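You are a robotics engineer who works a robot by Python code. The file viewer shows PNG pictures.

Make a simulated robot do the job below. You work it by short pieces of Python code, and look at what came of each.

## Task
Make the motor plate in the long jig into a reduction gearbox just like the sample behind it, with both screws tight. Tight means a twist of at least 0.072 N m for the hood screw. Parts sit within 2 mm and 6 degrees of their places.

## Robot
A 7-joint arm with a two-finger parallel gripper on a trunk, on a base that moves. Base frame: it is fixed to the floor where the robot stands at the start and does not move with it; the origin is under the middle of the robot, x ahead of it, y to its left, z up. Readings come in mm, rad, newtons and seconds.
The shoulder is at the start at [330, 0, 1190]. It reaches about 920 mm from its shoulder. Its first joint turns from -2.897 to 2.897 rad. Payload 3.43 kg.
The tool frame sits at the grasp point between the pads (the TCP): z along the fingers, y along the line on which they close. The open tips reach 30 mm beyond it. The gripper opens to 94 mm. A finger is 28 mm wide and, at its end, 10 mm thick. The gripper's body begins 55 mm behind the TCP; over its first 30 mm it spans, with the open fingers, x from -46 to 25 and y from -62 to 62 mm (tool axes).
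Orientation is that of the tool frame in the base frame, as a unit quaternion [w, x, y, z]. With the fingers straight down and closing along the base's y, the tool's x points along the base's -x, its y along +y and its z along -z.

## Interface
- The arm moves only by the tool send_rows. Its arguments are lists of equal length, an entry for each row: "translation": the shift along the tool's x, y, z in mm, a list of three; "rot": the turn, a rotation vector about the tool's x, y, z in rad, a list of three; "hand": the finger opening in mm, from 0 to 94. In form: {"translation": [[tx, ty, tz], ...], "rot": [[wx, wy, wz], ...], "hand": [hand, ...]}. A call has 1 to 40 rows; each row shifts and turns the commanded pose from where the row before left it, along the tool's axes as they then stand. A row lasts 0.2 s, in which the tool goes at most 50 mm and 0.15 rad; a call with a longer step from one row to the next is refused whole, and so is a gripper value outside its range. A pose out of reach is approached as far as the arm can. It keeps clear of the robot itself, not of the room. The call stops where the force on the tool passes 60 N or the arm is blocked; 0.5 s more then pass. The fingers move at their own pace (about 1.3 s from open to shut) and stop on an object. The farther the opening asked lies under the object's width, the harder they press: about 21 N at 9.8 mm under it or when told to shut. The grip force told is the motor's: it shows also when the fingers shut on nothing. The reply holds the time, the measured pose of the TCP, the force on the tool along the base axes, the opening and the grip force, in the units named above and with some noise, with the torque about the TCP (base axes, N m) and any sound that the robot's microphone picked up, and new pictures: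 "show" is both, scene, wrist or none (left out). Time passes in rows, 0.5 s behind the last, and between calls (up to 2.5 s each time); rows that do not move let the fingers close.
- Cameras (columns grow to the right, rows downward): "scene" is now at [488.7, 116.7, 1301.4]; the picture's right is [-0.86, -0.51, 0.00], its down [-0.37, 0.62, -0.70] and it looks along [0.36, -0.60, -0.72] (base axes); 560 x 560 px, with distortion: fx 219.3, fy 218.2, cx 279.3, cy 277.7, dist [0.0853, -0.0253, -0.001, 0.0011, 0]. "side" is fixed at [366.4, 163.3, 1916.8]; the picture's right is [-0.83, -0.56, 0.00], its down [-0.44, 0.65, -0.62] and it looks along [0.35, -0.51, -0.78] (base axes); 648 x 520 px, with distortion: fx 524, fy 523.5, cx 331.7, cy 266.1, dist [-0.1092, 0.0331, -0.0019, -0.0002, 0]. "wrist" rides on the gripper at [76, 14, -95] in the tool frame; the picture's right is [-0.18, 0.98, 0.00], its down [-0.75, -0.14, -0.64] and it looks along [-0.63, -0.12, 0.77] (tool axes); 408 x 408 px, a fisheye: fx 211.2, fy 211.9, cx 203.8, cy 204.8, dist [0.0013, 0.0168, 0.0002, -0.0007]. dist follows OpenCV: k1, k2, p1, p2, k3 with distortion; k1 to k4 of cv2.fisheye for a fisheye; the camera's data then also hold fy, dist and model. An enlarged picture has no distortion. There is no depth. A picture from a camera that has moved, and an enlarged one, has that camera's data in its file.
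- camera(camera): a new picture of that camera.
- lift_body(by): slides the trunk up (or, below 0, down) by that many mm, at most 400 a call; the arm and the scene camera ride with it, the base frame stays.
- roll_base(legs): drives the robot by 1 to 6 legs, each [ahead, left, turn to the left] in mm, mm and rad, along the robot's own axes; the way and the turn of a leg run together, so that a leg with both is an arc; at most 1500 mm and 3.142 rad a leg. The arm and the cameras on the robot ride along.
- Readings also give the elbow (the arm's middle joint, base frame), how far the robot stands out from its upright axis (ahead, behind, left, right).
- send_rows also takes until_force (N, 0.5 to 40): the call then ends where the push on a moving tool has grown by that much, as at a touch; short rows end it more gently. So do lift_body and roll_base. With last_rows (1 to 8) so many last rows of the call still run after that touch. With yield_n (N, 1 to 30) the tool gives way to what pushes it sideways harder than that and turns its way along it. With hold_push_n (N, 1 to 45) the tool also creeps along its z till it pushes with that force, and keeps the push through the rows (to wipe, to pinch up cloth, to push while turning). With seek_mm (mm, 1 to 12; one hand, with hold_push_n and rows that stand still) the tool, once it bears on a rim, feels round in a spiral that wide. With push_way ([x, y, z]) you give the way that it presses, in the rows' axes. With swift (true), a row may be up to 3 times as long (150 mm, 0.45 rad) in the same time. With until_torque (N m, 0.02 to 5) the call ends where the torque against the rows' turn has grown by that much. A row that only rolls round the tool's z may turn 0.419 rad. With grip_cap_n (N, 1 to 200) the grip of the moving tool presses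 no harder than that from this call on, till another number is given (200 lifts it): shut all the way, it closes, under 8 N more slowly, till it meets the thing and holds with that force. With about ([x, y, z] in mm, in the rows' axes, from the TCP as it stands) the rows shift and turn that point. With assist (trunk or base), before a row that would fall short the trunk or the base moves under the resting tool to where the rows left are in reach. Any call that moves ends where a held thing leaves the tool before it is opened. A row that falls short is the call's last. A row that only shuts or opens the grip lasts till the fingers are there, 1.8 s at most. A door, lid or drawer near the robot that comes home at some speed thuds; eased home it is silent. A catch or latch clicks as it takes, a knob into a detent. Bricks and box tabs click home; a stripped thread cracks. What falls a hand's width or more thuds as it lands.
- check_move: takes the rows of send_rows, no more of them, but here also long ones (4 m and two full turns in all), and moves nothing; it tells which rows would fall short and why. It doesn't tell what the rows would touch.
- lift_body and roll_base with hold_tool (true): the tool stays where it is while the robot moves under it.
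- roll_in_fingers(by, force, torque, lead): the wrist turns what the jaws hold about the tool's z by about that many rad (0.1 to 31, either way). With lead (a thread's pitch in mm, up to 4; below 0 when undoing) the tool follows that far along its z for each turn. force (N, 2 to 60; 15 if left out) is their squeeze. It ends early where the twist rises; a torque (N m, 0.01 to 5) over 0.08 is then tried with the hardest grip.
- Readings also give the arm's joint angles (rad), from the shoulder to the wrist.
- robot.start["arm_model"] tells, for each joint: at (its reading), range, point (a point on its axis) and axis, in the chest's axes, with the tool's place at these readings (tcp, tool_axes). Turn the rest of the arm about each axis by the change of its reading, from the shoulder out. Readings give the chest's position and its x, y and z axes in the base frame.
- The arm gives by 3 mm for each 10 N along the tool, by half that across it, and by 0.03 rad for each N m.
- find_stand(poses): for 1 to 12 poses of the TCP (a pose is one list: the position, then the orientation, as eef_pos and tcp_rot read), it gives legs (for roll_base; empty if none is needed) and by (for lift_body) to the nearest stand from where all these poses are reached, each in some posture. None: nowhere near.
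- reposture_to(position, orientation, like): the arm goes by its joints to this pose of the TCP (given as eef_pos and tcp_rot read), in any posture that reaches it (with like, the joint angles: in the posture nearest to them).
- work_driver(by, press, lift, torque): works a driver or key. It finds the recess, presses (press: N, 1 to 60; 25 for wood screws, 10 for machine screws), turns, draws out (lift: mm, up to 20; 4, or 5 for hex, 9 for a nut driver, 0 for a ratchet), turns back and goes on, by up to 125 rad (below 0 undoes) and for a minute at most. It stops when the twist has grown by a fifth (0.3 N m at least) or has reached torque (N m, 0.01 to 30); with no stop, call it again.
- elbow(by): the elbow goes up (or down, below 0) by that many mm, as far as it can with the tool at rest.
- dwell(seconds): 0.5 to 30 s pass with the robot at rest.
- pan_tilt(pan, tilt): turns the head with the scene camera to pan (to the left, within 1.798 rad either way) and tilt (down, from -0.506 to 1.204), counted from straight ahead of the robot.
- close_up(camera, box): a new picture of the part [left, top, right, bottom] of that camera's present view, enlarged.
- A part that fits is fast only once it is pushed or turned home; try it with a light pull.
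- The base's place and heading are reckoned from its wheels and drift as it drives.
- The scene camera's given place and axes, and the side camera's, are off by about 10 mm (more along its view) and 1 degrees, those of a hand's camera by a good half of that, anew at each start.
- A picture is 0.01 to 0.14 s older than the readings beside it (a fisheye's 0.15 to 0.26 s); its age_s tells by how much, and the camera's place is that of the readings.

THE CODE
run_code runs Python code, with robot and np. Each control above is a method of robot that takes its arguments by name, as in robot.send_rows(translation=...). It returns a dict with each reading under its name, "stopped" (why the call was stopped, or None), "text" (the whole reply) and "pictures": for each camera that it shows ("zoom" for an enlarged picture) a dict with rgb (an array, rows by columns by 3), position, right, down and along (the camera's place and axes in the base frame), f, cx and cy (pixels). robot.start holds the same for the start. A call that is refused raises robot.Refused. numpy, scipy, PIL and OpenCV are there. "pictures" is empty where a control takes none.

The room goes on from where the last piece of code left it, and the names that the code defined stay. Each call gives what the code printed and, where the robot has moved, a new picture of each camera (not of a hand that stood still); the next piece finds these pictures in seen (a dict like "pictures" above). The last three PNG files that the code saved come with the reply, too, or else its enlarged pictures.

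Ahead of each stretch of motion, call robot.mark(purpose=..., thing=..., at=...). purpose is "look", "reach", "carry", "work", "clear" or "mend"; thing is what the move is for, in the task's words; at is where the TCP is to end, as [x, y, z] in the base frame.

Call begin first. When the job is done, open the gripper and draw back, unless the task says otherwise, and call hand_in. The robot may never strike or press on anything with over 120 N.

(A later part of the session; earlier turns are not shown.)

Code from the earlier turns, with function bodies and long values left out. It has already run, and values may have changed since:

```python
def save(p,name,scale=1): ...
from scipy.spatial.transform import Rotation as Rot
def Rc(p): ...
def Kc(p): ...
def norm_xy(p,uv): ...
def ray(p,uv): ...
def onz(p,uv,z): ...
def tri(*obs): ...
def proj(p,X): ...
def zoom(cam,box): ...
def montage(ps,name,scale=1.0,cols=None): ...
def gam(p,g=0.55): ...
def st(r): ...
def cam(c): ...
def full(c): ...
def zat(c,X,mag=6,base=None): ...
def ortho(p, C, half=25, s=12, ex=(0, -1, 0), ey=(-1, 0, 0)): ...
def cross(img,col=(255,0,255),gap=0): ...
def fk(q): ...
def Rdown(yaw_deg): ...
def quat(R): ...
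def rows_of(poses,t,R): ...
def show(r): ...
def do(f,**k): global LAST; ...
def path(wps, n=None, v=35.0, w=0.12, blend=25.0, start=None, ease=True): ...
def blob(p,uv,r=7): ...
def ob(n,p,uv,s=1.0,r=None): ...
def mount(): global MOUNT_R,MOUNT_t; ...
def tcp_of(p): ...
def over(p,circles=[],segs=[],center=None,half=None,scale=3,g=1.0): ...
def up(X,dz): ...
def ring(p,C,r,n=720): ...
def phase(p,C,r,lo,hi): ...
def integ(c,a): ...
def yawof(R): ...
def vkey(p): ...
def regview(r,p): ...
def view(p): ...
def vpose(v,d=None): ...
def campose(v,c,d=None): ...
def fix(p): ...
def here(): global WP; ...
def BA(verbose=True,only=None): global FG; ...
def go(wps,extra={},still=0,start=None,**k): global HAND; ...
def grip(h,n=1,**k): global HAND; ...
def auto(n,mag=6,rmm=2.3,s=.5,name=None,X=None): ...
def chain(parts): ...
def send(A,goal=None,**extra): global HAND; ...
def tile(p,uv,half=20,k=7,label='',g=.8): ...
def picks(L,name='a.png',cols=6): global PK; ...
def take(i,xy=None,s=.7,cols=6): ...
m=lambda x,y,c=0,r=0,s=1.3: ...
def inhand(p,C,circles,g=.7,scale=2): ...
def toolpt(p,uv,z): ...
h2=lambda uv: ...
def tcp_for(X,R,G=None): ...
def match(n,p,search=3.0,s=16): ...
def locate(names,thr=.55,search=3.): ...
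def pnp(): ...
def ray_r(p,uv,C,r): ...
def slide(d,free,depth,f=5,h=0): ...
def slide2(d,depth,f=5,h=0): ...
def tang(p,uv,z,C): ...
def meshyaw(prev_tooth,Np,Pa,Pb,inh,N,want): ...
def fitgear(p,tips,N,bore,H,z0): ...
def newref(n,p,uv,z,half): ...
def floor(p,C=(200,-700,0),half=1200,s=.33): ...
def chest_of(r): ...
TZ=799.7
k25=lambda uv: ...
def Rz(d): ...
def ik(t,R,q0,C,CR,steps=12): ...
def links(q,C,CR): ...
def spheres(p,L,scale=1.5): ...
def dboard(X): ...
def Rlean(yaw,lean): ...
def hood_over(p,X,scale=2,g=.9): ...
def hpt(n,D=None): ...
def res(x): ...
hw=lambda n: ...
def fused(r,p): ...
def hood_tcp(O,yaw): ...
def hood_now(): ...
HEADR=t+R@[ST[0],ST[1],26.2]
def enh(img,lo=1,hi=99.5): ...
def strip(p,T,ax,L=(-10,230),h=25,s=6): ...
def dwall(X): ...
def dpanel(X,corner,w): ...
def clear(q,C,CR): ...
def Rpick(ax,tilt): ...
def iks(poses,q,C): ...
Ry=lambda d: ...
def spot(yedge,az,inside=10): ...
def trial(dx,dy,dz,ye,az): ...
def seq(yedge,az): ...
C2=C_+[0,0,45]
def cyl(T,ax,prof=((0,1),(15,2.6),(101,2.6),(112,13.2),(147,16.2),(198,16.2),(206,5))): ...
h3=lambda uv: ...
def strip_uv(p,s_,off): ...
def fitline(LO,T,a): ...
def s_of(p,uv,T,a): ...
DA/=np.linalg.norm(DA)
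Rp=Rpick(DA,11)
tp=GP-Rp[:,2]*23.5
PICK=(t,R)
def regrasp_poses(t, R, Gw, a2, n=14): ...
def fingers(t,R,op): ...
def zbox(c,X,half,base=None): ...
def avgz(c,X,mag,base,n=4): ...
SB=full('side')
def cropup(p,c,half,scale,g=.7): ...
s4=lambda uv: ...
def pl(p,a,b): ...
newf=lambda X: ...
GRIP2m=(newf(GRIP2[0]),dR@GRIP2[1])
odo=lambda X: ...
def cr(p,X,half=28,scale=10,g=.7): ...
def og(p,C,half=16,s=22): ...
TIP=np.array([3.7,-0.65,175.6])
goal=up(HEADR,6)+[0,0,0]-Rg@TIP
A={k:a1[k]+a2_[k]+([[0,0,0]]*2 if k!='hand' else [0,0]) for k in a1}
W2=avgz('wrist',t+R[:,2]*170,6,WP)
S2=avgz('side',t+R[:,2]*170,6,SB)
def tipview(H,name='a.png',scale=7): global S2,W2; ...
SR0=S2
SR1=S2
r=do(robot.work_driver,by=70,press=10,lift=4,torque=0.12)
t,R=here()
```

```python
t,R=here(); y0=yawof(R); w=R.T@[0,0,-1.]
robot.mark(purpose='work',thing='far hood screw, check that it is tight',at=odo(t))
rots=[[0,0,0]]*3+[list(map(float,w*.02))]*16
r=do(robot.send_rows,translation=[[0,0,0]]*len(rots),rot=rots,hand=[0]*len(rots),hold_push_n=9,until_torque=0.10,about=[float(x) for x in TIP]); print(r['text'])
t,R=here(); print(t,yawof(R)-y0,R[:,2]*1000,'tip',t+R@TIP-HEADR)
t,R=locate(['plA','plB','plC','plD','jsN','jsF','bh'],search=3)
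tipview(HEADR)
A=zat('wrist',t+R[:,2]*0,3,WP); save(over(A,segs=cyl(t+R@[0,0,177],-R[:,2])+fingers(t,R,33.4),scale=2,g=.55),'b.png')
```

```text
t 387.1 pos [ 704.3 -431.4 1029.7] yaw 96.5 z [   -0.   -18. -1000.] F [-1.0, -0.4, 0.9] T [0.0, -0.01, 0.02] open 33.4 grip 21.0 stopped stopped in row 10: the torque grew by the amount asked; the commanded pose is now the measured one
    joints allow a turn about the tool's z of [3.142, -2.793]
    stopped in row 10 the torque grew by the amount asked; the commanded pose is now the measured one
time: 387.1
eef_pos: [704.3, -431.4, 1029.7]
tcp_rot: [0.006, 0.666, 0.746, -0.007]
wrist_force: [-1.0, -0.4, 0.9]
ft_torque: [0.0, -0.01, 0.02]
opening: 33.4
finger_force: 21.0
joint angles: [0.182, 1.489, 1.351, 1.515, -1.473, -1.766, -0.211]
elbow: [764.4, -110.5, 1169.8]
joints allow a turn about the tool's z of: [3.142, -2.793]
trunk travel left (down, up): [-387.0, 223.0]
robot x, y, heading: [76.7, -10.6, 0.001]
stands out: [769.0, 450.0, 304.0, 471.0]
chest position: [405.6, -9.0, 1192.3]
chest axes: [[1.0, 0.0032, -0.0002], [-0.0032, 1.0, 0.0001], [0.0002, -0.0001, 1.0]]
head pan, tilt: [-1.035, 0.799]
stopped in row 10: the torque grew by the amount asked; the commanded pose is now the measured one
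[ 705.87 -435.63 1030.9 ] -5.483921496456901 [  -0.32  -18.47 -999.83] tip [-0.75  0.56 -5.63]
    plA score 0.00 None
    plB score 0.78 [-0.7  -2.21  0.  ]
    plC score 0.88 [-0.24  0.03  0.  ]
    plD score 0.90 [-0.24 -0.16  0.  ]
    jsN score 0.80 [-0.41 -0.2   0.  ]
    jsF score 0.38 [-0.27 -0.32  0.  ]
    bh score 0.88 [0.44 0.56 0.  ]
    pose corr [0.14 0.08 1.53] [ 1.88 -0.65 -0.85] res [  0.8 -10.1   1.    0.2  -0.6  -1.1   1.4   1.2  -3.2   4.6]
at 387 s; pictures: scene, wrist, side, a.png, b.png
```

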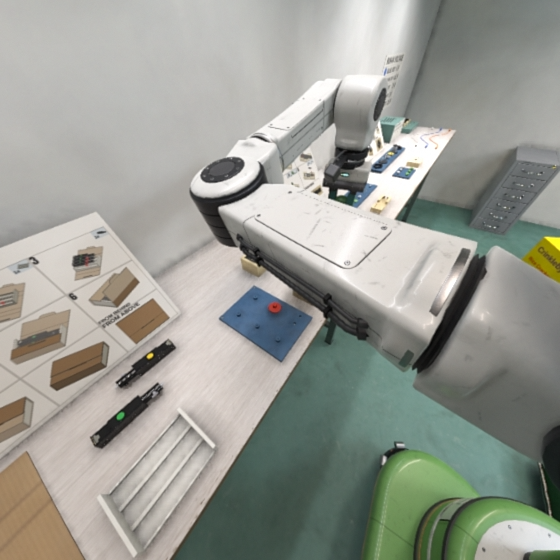

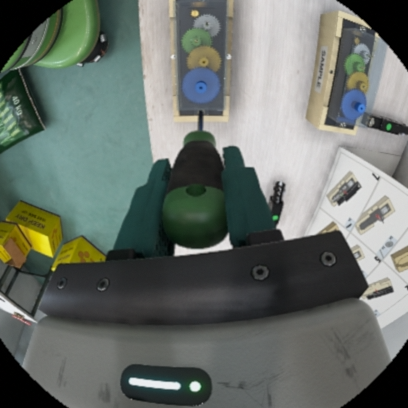

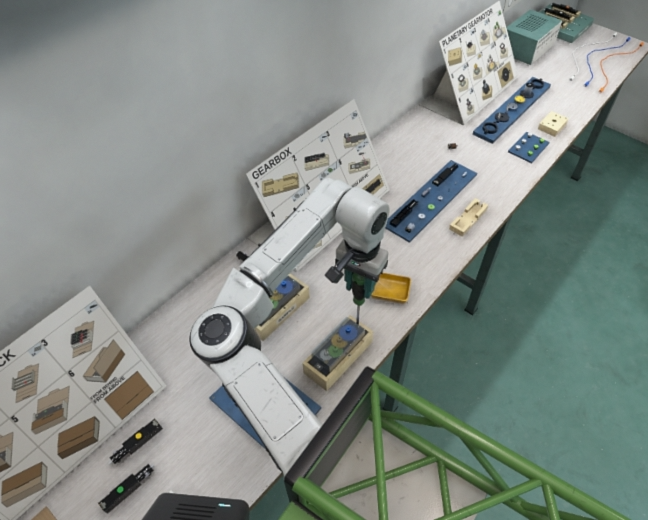

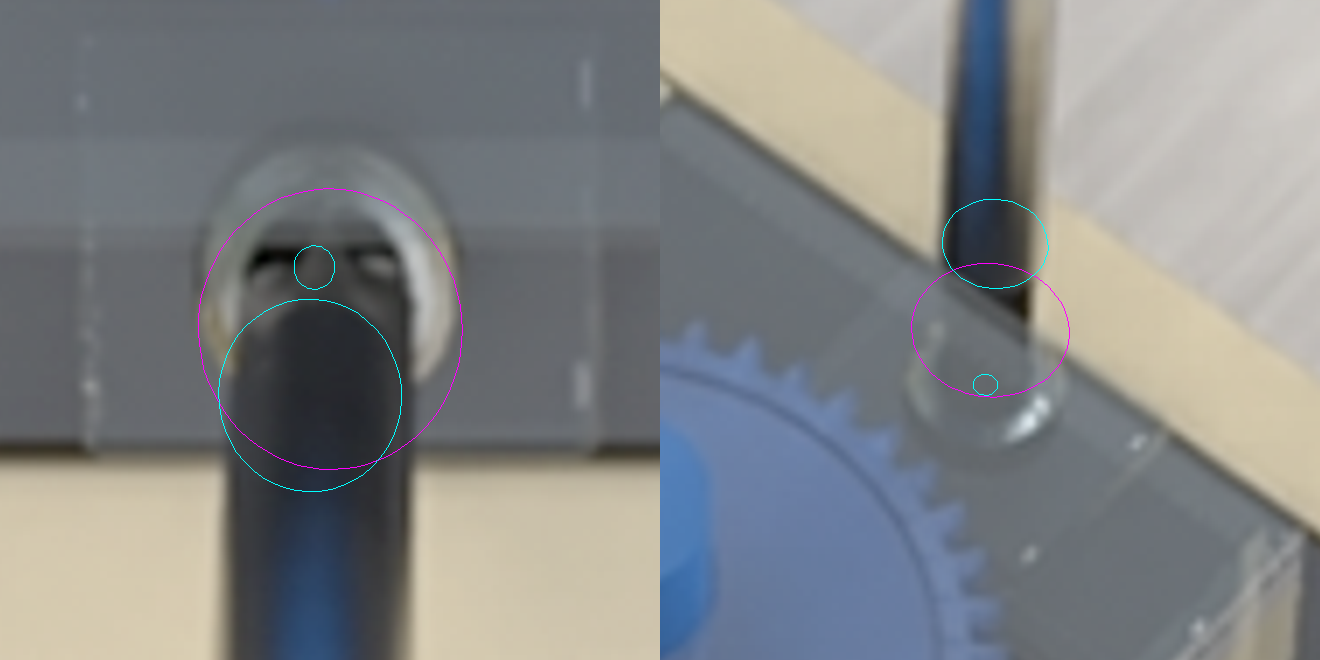

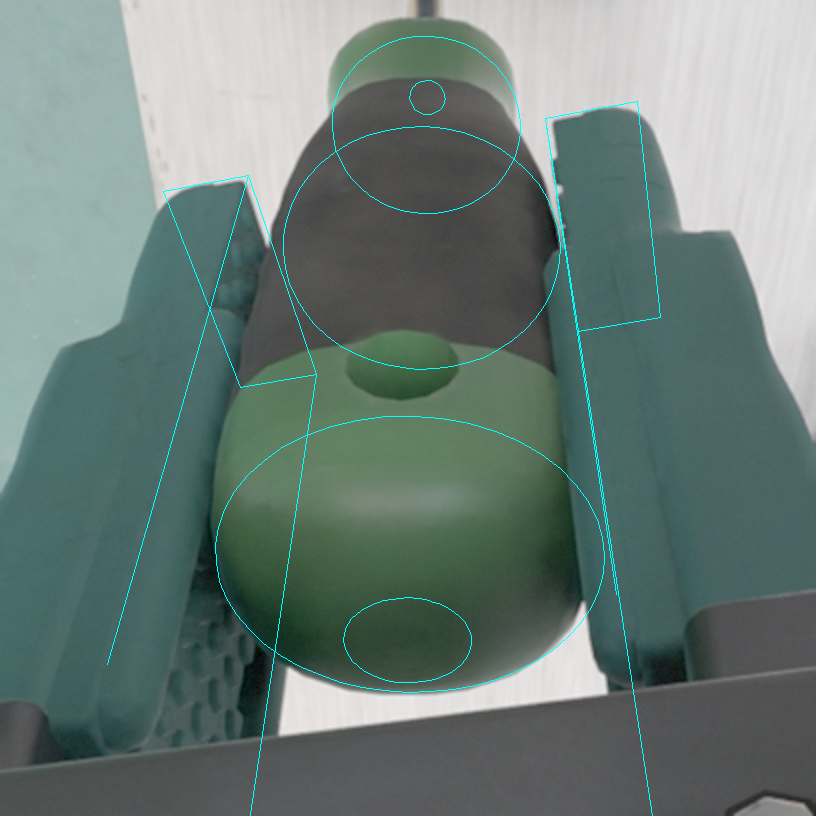

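```python
view(WP)['d']=np.zeros(6); t,R=here()
tg,Rg=GRIP2m; Rq=Rg@Ry(-90)
wps=[(t+[0,-1,68],R,0),((735,-300,1100),Rlean(122,12),0),((800,-100,1035),Rlean(140,48),0),(tg+[6,-4,105],Rq@Ry(84),0),(up(tg,7),Rg,0)]
A=path(wps,start=(t,R),v=30,w=.11,blend=70)
for k,z in (('translation',[0,0,0]),('rot',[0,0,0]),('hand',0)): A[k]+= [z]
print(len(A['rot']),max(np.linalg.norm(A['translation'],axis=1)),max(np.linalg.norm(A['rot'],axis=1)))
c=robot.check_move(**A); print(c['text'])
tt,RR=t.copy(),R.copy()
for T_,W_ in zip(A['translation'],A['rot']):
    tt=tt+RR@T_; RR=RR@Rot.from_rotvec(W_).as_matrix(); print(np.round(tt),'tip',np.round(tt+RR@TIP),'cam',np.round(tt+RR@[76,14,-95]))
```

```text
29 29.247829033290532 0.10265821727953467
every row is in reach
[ 706. -436. 1039.] tip [ 705. -435.  864.] cam [ 712. -357. 1133.]
[ 706. -436. 1056.] tip [ 705. -436.  880.] cam [ 712. -357. 1150.]
[ 706. -434. 1079.] tip [ 705. -435.  904.] cam [ 712. -355. 1173.]
[ 709. -422. 1095.] tip [ 709. -425.  920.] cam [ 710. -341. 1187.]
[ 714. -397. 1099.] tip [ 717. -406.  924.] cam [ 708. -313. 1188.]
[ 720. -368. 1099.] tip [ 727. -383.  925.] cam [ 705. -282. 1185.]
[ 727. -340. 1099.] tip [ 738. -361.  925.] cam [ 702. -252. 1181.]
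[ 734. -312. 1096.] tip [ 751. -340.  924.] cam [ 700. -223. 1173.]
[ 741. -284. 1092.] tip [ 766. -321.  922.] cam [ 699. -194. 1163.]
[ 749. -257. 1086.] tip [ 784. -302.  919.] cam [ 699. -165. 1149.]
[ 758. -231. 1077.] tip [ 803. -283.  916.] cam [ 700. -137. 1133.]
[ 766. -204. 1069.] tip [ 822. -265.  914.] cam [ 703. -110. 1115.]
[ 775. -177. 1060.] tip [ 842. -245.  913.] cam [ 705.  -84. 1097.]
[ 783. -151. 1051.] tip [ 861. -225.  912.] cam [ 708.  -58. 1078.]
[ 786. -126. 1041.] tip [ 874. -206.  912.] cam [ 707.  -34. 1058.]
[ 784. -103. 1030.] tip [ 881. -188.  910.] cam [ 702.  -12. 1037.]
[ 777.  -81. 1017.] tip [ 881. -171.  908.] cam [ 693.    8. 1015.]
[ 764.  -62. 1004.] tip [ 875. -156.  905.] cam [680.  27. 991.]
[747. -43. 989.] tip [ 864. -142.  902.] cam [665.  44. 967.]
[730. -25. 973.] tip [ 852. -127.  899.] cam [649.  61. 943.]
[713.  -7. 958.] tip [ 839. -112.  896.] cam [634.  78. 919.]
[696.  12. 943.] tip [825. -97. 894.] cam [620.  94. 895.]
[683.  26. 925.] tip [814. -85. 886.] cam [609. 106. 869.]
[674.  35. 902.] tip [807. -77. 873.] cam [603. 113. 841.]
[670.  39. 875.] tip [803. -74. 852.] cam [600. 115. 810.]
[669.  40. 850.] tip [802. -73. 832.] cam [600. 115. 782.]
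[668.  40. 833.] tip [801. -72. 819.] cam [600. 115. 763.]
[667.  41. 825.] tip [801. -72. 812.] cam [600. 115. 754.]
[667.  41. 825.] tip [801. -72. 812.] cam [600. 115. 754.]
at 387 s; pictures: scene, wrist, side
```

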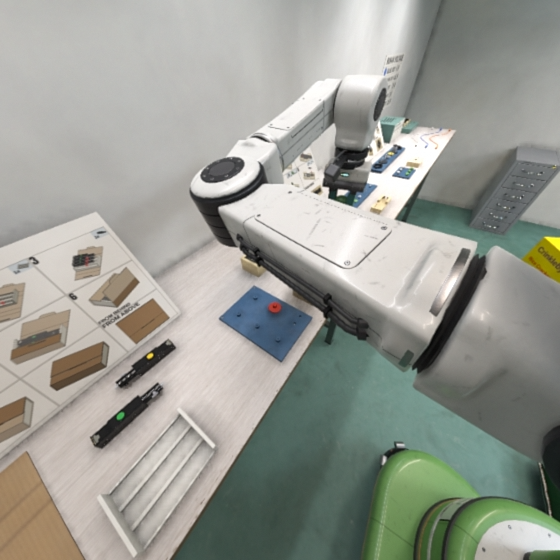

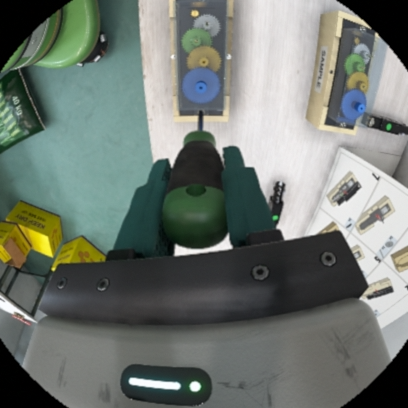

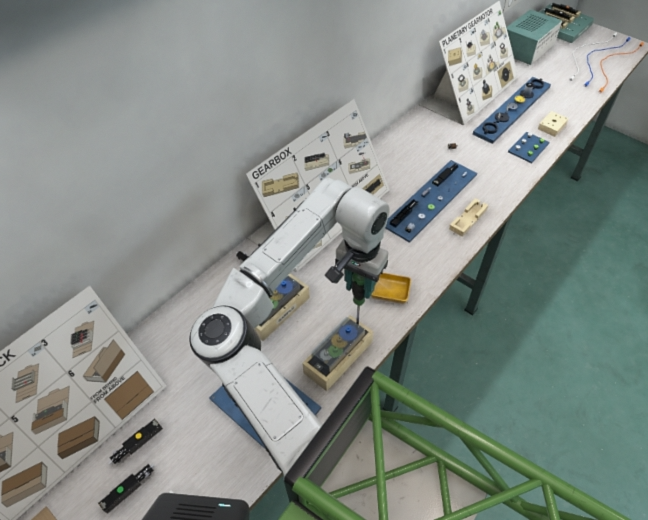

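```python
wps[-2]=(tg+[3,-2,105],Rq@Ry(84),0); wps[-1]=(up(tg,9),Rg,0)
robot.mark(purpose='carry',thing='screwdriver to the bench edge, to grip it from above for putting back',at=odo(tg))
r=go(wps,v=30,w=.11,blend=70,still=1,start=(t,R)); print(r['text'])
t,R=here(); print(Rot.from_matrix(Rg.T@R).as_rotvec())
```

```text
t 393.1 pos [663.7  45.1 825.8] yaw 135.3 z [ 766. -640.  -60.] F [0.4, 0.6, -0.3] T [0.01, 0.07, 0.01] open 33.4 grip 21.0 stopped None
    joints allow a turn about the tool's z of [4.712, -2.793]
   fused [667.28  40.63 827.1 ] yaw 134.77 z [ 765. -642.  -58.]  err to goal [ 0.24 -0.1   0.15]
time: 393.1
eef_pos: [663.7, 45.1, 825.8]
tcp_rot: [0.645, 0.25, 0.684, -0.232]
wrist_force: [0.4, 0.6, -0.3]
ft_torque: [0.01, 0.07, 0.01]
opening: 33.4
finger_force: 21.0
joint angles: [-1.854, 1.321, 2.529, 2.023, -0.565, 0.602, -0.162]
elbow: [327.5, 336.9, 1071.4]
joints allow a turn about the tool's z of: [4.712, -2.793]
trunk travel left (down, up): [-387.0, 223.0]
robot x, y, heading: [76.7, -10.6, 0.001]
stands out: [628.0, 450.0, 424.0, 320.0]
chest position: [405.4, -8.8, 1192.2]
chest axes: [[1.0, 0.0032, 0.0], [-0.0032, 1.0, -0.0001], [0.0, 0.0001, 1.0]]
head pan, tilt: [-1.035, 0.799]
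[0. 0. 0.]
at 393 s; pictures: scene, wrist, side
```

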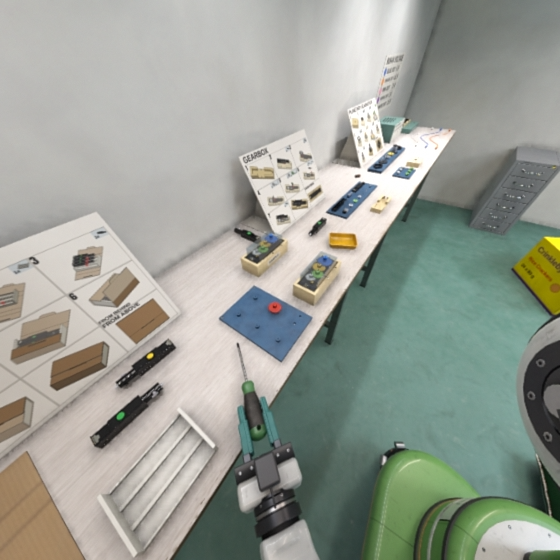

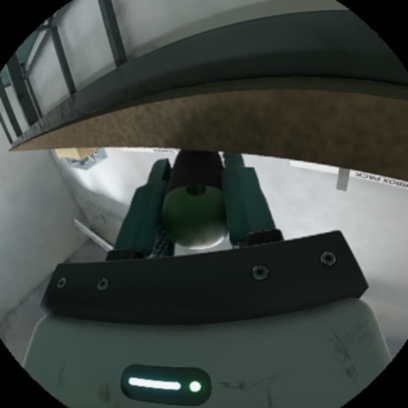

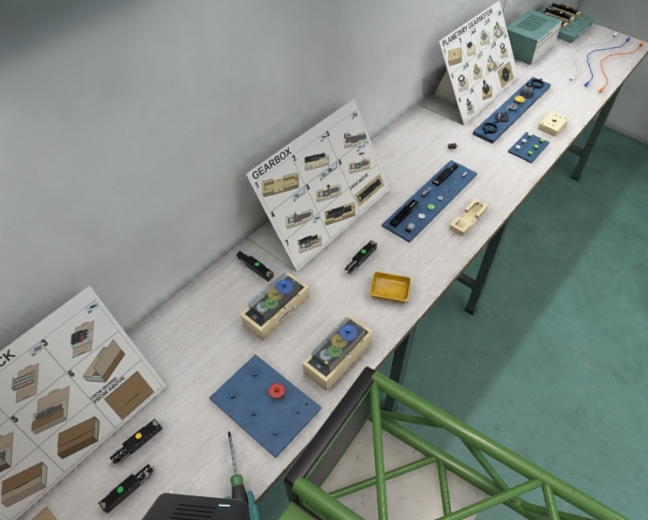

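```python
poses=[(up(t,-d),R) for d in (3.5,6,7.6,8.7,9.6)]
T_,W_=rows_of(poses,t,R)
r=send(dict(translation=T_+[[0,0,0]],rot=W_+[[0,0,0]],hand=[0]*6),tg,until_force=3)
t,R=here()
if t[2]-tg[2]<1.0:
    robot.mark(purpose='clear',thing='screwdriver',at=odo(t))
    r=grip(46); t,R=here(); print(t,R[:,2])
B=zat('scene',t+R[:,2]*70,4); C=zat('side',t+R[:,2]*90,5)
segs=cyl(t+R@TIP,-R@np.array([.016,-.002,1]))+fingers(t,R,r['opening'])
save(over(B,segs=segs,scale=2,g=.8),'a.png'); save(over(C,segs=segs,scale=2,g=.8),'b.png')
```

```text
t 394.9 pos [661.9  44.4 820.4] yaw 138.2 z [ 765. -642.  -53.] F [0.1, 0.4, -0.3] T [0.05, 0.06, -0.02] open 33.4 grip 20.7 stopped stopped in row 6: the force on the tool changed by as much as was asked; the commanded pose now lies on the row's line, as far along as the tool got
    joints allow a turn about the tool's z of [4.712, -2.793]
    stopped in row 6 the force on the tool changed by as much as was asked; the commanded pose now lies on the row's line, as far along as the tool got
   fused [666.1   40.79 819.61] yaw 137.33 z [ 764. -643.  -52.] [-0.94  0.06  1.65]
at 395 s; pictures: scene, wrist, side, a.png, b.png
```

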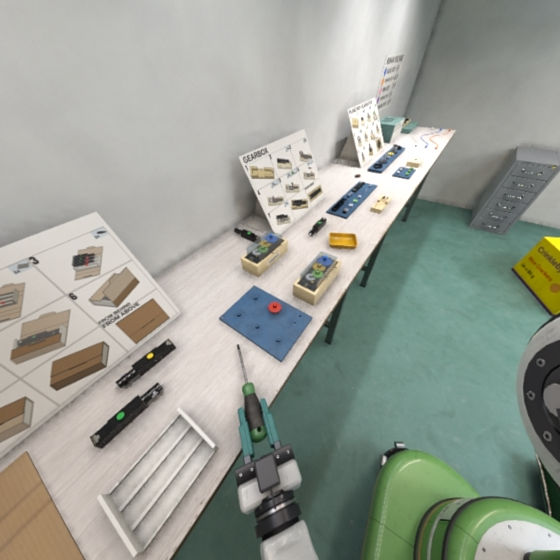

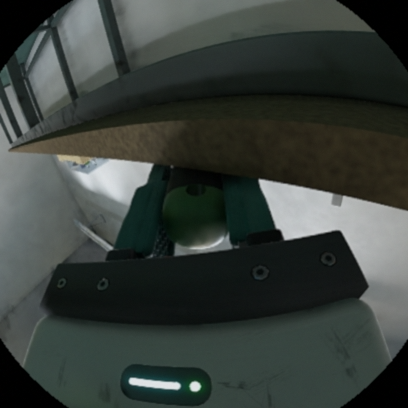

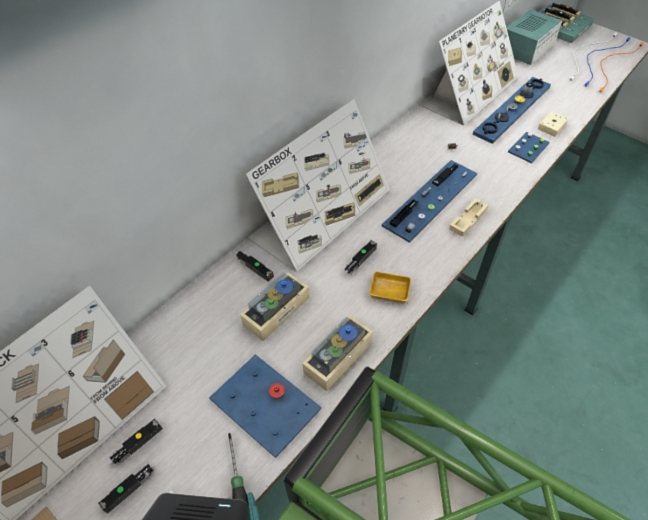

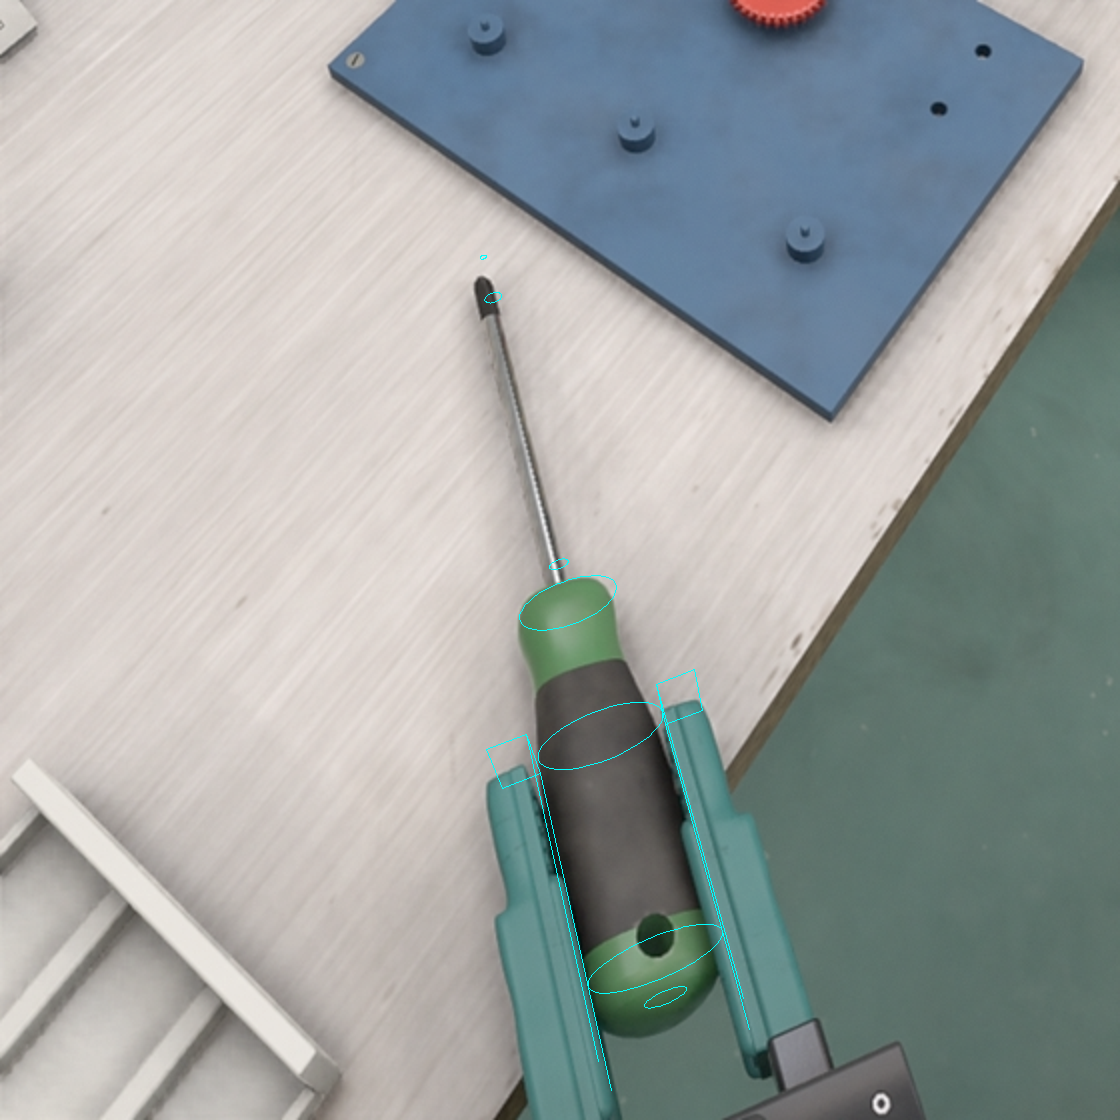

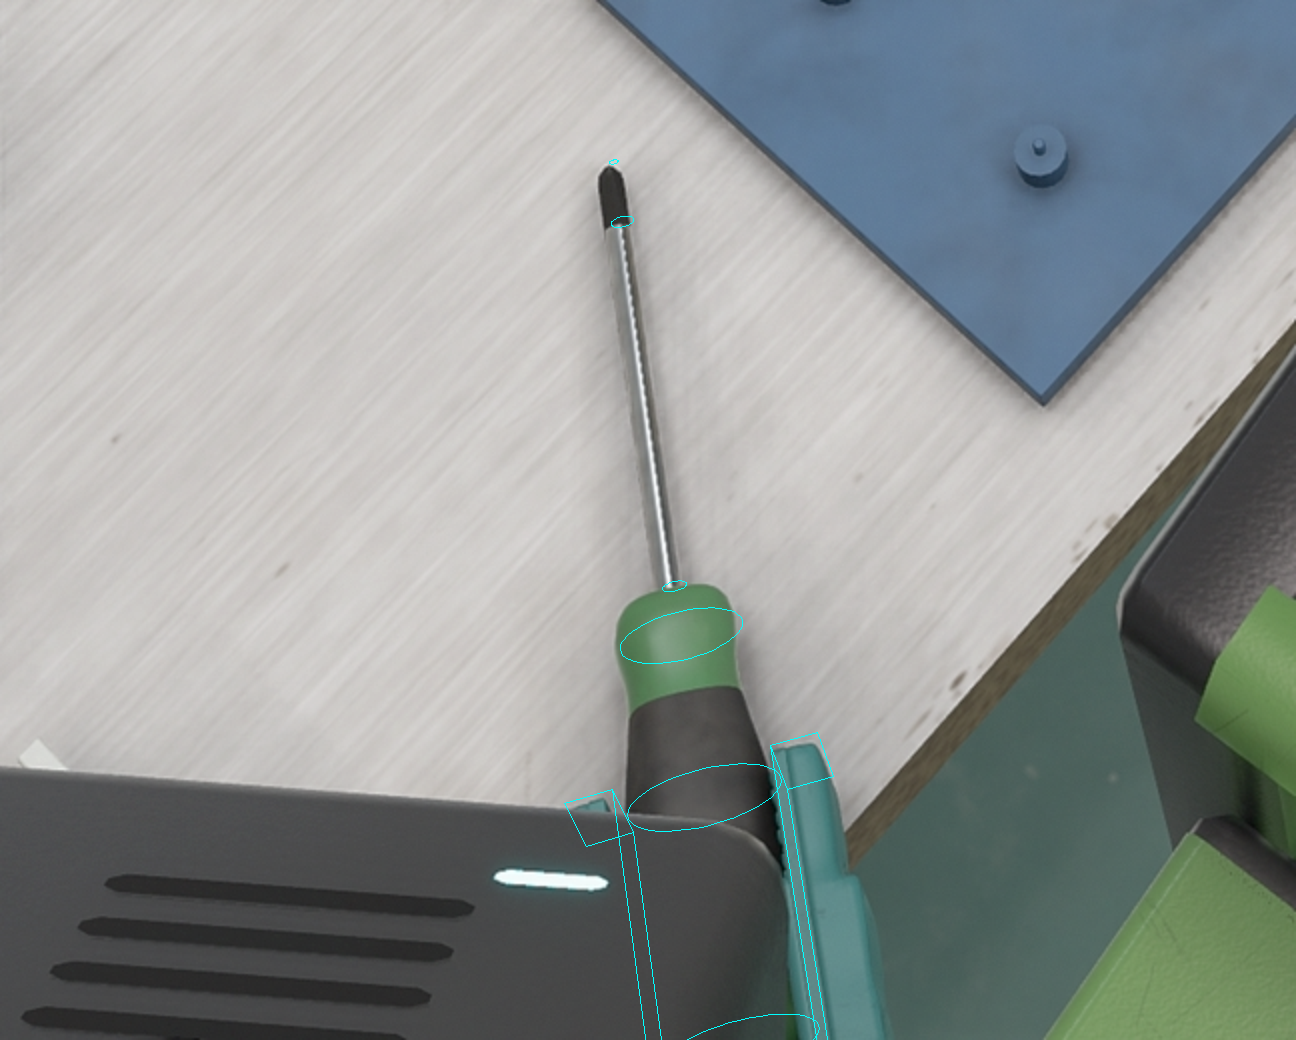

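```python
t,R=here()
a3=-(R@np.array([.016,-.002,1])); a3/=np.linalg.norm(a3); G3=t+R@TIP+a3*158; G3[2]=815.5; S3_=G3+a3*17.6; print(a3,G3,S3_,t)
print(PICK,tp,Rp[:,2])
def lowest(p,R_,op=46): return min((p+R_@[x,y,30])[2] for x in(-14,14) for y in (-op/2-10,op/2+10))
Rt=Rpick(a3,11); tt_=G3-Rt[:,2]*23.3
def back_poses(n=15):
    out=[]
    for k in range(1,n+1):
        u=k/n; u=1-(u*u*(3-2*u)*.45+u*.55); f=np.clip((0.75-u)/0.75,0,1); f=f*f*(3-2*f)
        R0=Rpick(a3,11*f); R_=R0@Ry(90.9*u); top=G3-R0[:,2]*23.3; p=top+(t-top)*u**1.5
        need=TZ+3.5+4.5*min(1,(1-u)*5,u*8)-lowest(p,R_)
        if k<n and need>0: p[2]+=need
        out.append((p,R_))
    return out
BP=back_poses()
edge=lambda X:(X[0]-652-.0966*(X[1]+102))*.995
for p,R_ in BP:
    butt=R_.T@(G3+a3*49-p); cor=p+R_@[25,62,-55]; cam=p+R_@[95,35,-75]
    print(np.round(p,1),'low %.1f'%(lowest(p,R_)-TZ),'butt',np.round(butt),'body corner in/height %.0f %.0f'%(edge(cor),cor[2]-TZ),'cam %.0f %.0f'%(edge(cam),cam[2]-TZ))
T_,W_=rows_of(BP,t,R); print(max(np.linalg.norm(W_,axis=1)))
far=[(up(tt_,70),Rt),((900,-130,945),Rpick(a3+DA,11)),(tp+[-25,5,90],Rp),(tp,Rp)]
T2,W2_=rows_of(BP+[(np.array(p,float),R_) for p,R_ in far],t,R)
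print(robot.check_move(translation=T2,rot=W2_,hand=[46]*len(T2))['text'])
```

```text
[-0.76  0.64  0.07] [679.3   29.24 815.5 ] [665.89  40.58 816.7 ] [666.1   40.79 819.61]
(array([1091.6 , -248.35,  839.  ]), array([[ 0.23,  0.95,  0.2 ],
       [ 0.97, -0.23,  0.01],
       [ 0.06,  0.19, -0.98]])) [1092.42 -247.83  838.33] [ 0.2   0.01 -0.98]
[667.   40.  821.6] low 4.5 butt [  7.  -0. -32.] body corner in/height -11 4 cam -49 -63
[668.1  39.  825.1] low 5.6 butt [ 13.  -0. -32.] body corner in/height -11 12 cam -54 -52
[669.4  37.9 829. ] low 7.0 butt [ 20.  -0. -31.] body corner in/height -10 22 cam -58 -39
[670.7  36.8 832.5] low 8.0 butt [ 27.  -0. -29.] body corner in/height -9 32 cam -63 -24
[672.1  35.6 835. ] low 8.0 butt [ 34.  -0. -26.] body corner in/height -7 42 cam -66 -9
[673.3  34.2 837.5] low 8.0 butt [ 40.  -0. -21.] body corner in/height -5 52 cam -68 8
[674.4  32.8 839.9] low 8.0 butt [ 45.  -0. -16.] body corner in/height -2 63 cam -69 27
[675.4  31.3 842. ] low 8.0 butt [49. -1. -9.] body corner in/height 1 74 cam -69 46
[676.1  29.9 843.6] low 8.0 butt [52. -1. -2.] body corner in/height 4 84 cam -68 64
[676.6  28.4 844.6] low 8.0 butt [54. -1.  5.] body corner in/height 8 93 cam -66 80
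[676.9  27.2 845. ] low 8.0 butt [54. -1. 11.] body corner in/height 12 100 cam -63 95
[677.2  26.2 844.8] low 8.0 butt [53. -1. 17.] body corner in/height 15 105 cam -60 107
[677.4  25.4 843.2] low 6.9 butt [52. -1. 20.] body corner in/height 19 107 cam -56 116
[677.5  25.  840.4] low 5.0 butt [50. -0. 22.] body corner in/height 22 107 cam -52 121
[677.6  24.8 838.3] low 2.0 butt [49.  0. 23.] body corner in/height 25 106 cam -49 125
0.13239067141832214
every row is in reach
at 395 s; pictures: scene, wrist, side
```

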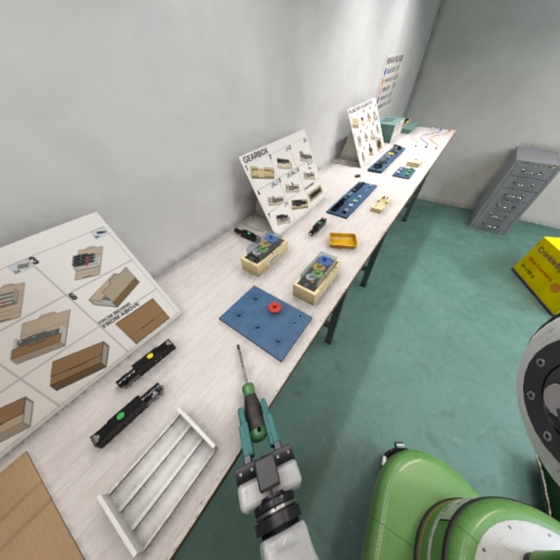

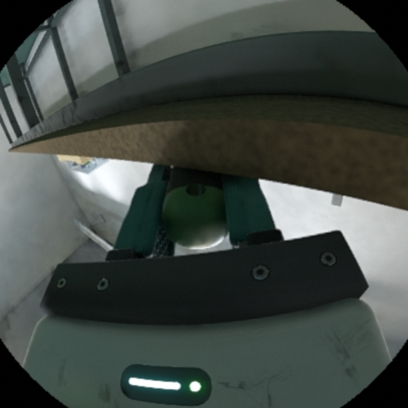

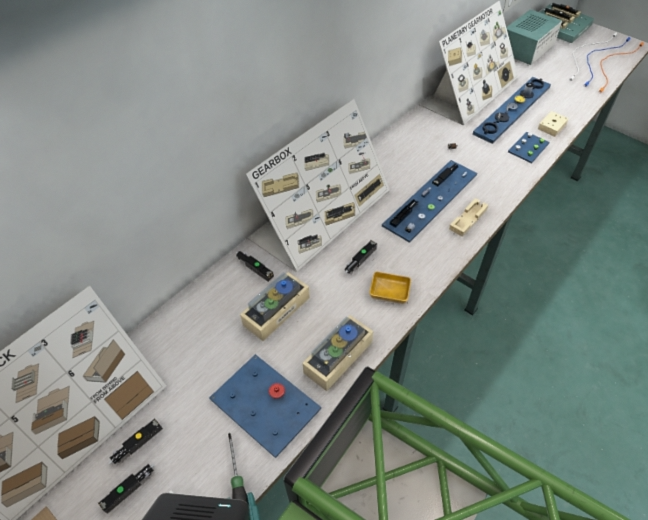

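```python
robot.mark(purpose='clear',thing='screwdriver',at=odo(t))
r=grip(46); t,R=here(); print(t,R[:,2])
C2=zat('side',t+R[:,2]*90,5); A=zat('wrist',t+R[:,2]*0,3,WP)
segs=cyl(G3-a3*158,a3)+fingers(t,R,r['opening'])
save(over(A,segs=segs,scale=2,g=.55),'a.png'); save(over(C2,segs=segs,scale=2,g=.8),'b.png')
```

```text
t 395.8 pos [662.   44.5 820.3] yaw 138.3 z [ 766. -640.  -53.] F [0.8, -0.4, 0.5] T [0.01, 0.0, 0.0] open 46.6 grip 0.2 stopped None
    mean force [-0.07, 0.24, -0.61]
    joints allow a turn about the tool's z of [4.712, -2.793]
Traceback (most recent call last):
  File "code120", line 2, in <module>
    r=grip(46); t,R=here(); print(t,R[:,2])
                    ~~~~^^
  File "code16", line 29, in here
    WP=full('wrist')
  File "code8", line 15, in full
    p=cam(c); p['cam']=c; return p
TypeError: 'numpy.ndarray' object is not callable
at 396 s; pictures: scene, wrist, side
```

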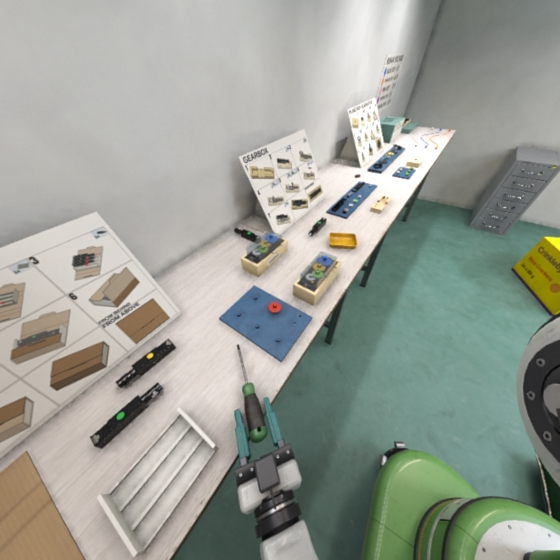

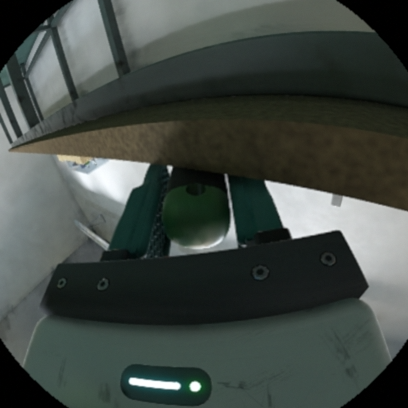

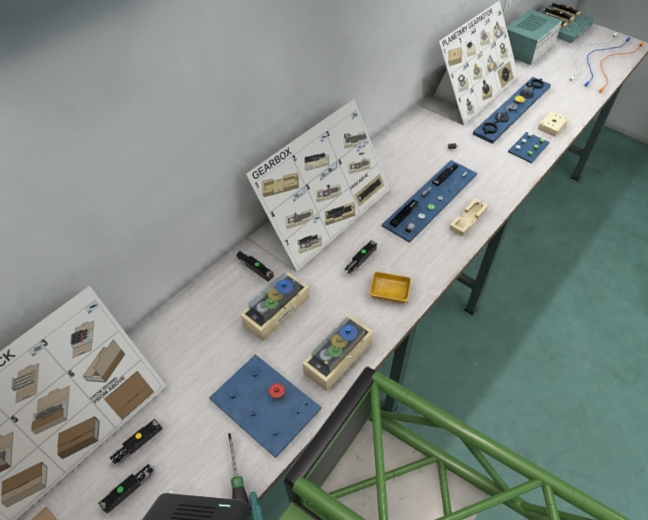

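```python
import linecache
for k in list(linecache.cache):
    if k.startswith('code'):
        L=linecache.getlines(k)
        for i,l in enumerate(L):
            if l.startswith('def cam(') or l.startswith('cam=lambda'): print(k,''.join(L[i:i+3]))
def cam(c): return robot.camera(camera=c)['pictures'][c]
t,R=here(); print(t,R[:,2])
C2=zat('side',t+R[:,2]*90,5); A=zat('wrist',t+R[:,2]*0,3,WP)
segs=cyl(G3-a3*158,a3)+fingers(t,R,r['opening'])
save(over(A,segs=segs,scale=2,g=.55),'a.png'); save(over(C2,segs=segs,scale=2,g=.8),'b.png')
```

```text
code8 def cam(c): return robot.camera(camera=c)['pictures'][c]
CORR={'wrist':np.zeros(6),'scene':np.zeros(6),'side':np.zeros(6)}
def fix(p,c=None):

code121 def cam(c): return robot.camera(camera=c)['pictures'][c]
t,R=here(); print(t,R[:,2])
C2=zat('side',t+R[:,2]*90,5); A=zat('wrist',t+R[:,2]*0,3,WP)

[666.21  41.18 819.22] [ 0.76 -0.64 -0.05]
at 396 s; pictures: a.png, b.png
```

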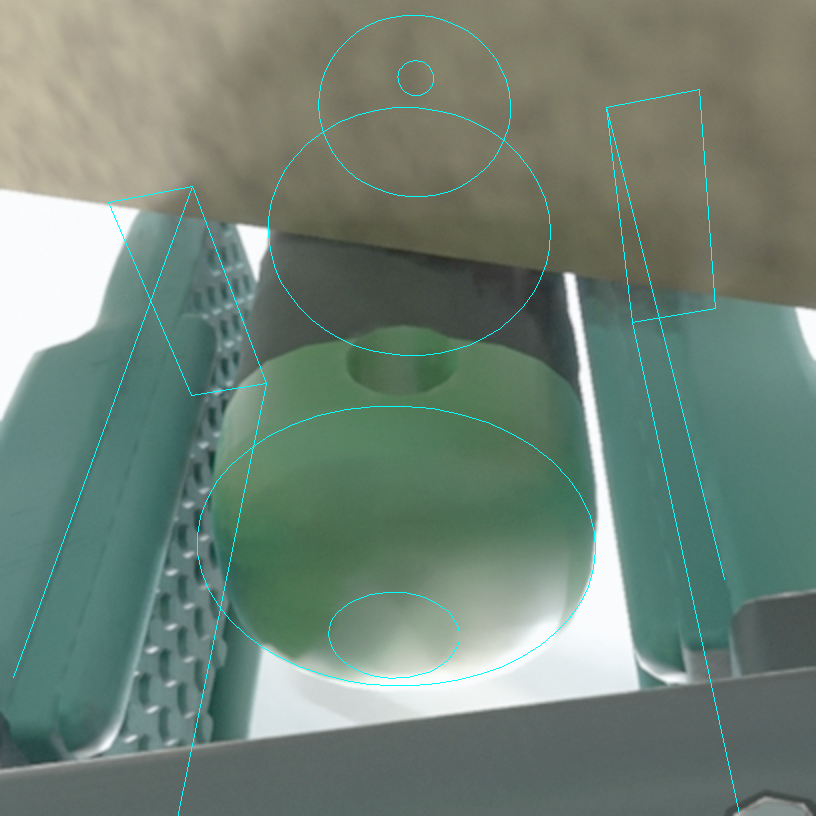

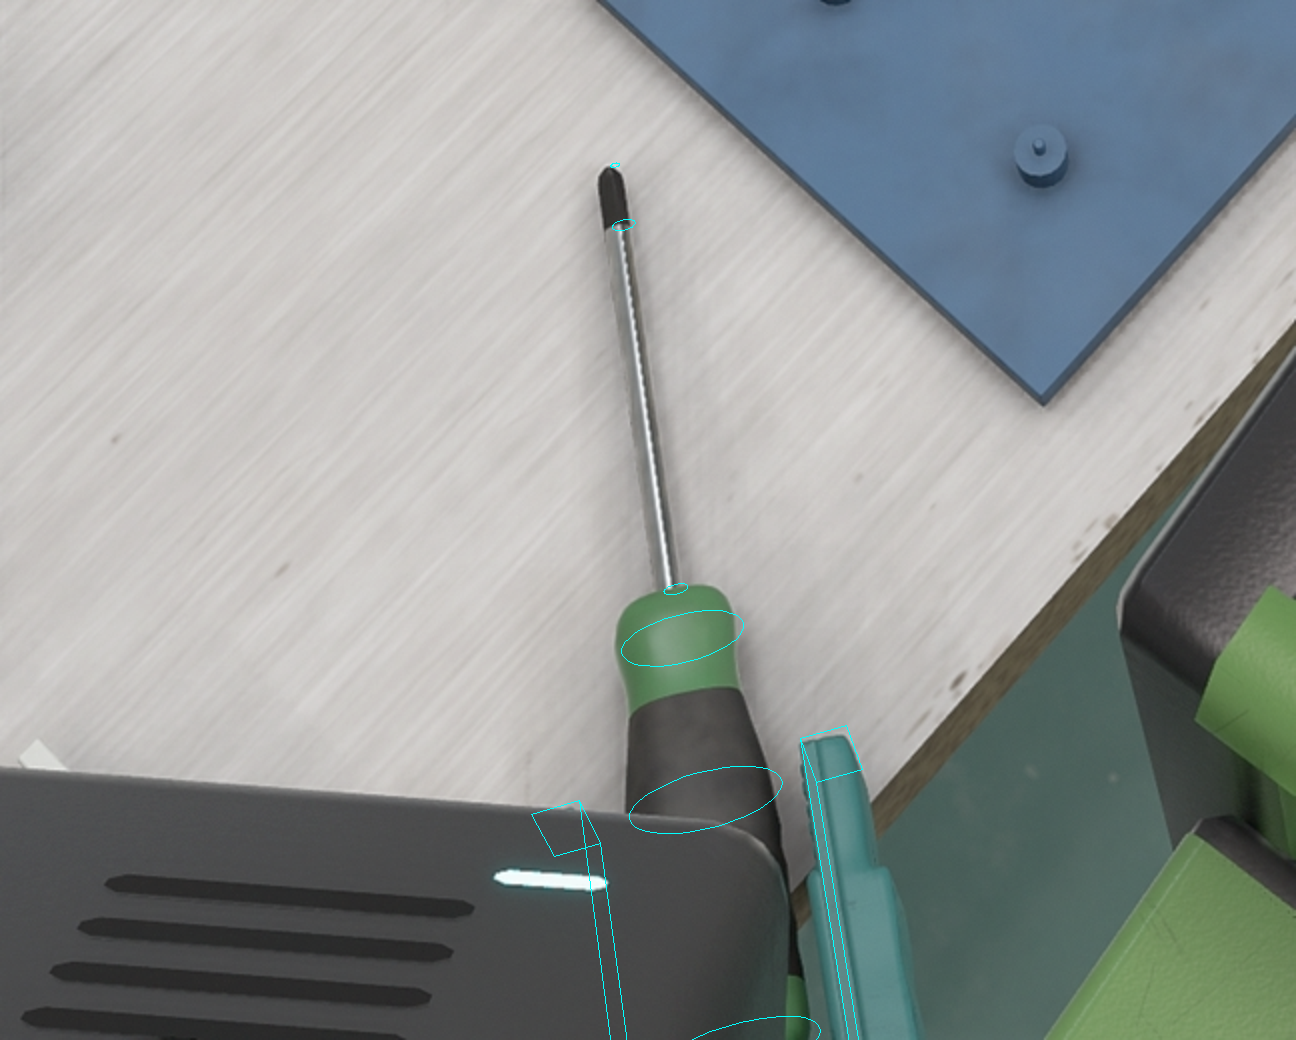

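```python
G3=G3+R[:,1]*0.7; G3[2]=816.4
BP=back_poses(); print([round(lowest(p,R_)-TZ,1) for p,R_ in BP])
T_,W_=rows_of(BP,t,R)
robot.mark(purpose='reach',thing='screwdriver handle, from above',at=odo(BP[-1][0]))
r=send(dict(translation=T_+[[0,0,0]],rot=W_+[[0,0,0]],hand=[46]*(len(T_)+1)),BP[-1][0]); print(r['text'])
t,R=here()
A=zat('wrist',G3-a3*20,1.8,WP)
segs=cyl(G3-a3*158,a3)+fingers(t,R,r['opening'])
save(over(A,segs=segs,scale=3,g=.7),'a.png')
```

```text
[np.float64(4.5), np.float64(5.6), np.float64(7.0), np.float64(8.0), np.float64(8.0), np.float64(8.0), np.float64(8.0), np.float64(8.0), np.float64(8.0), np.float64(8.0), np.float64(8.0), np.float64(8.0), np.float64(6.9), np.float64(5.0), np.float64(2.9)]
t 399.4 pos [675.8  30.3 838.7] yaw 140.1 z [  72.  192. -979.] F [-0.7, -0.3, -0.5] T [-0.01, 0.02, 0.04] open 46.6 grip 0.0 stopped None
    joints allow a turn about the tool's z of [0.524, -2.793]
   fused [679.01  25.58 838.5 ] yaw 139.84 z [  75.  191. -979.] [ 0.94  0.21 -0.72]
time: 399.4
eef_pos: [675.8, 30.3, 838.7]
tcp_rot: [0.001, 0.343, 0.934, 0.103]
wrist_force: [-0.7, -0.3, -0.5]
ft_torque: [-0.01, 0.02, 0.04]
opening: 46.6
finger_force: 0.0
joint angles: [-1.145, 1.367, 1.951, 2.332, -1.026, -1.607, -0.552]
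elbow: [587.8, 306.0, 1101.8]
joints allow a turn about the tool's z of: [0.524, -2.793]
trunk travel left (down, up): [-387.0, 223.0]
robot x, y, heading: [76.7, -10.6, 0.001]
stands out: [692.0, 450.0, 380.0, 320.0]
chest position: [405.6, -8.8, 1192.0]
chest axes: [[1.0, 0.0032, -0.0002], [-0.0032, 1.0, -0.0001], [0.0002, 0.0001, 1.0]]
head pan, tilt: [-1.035, 0.799]
at 399 s; pictures: scene, wrist, side, a.png
```

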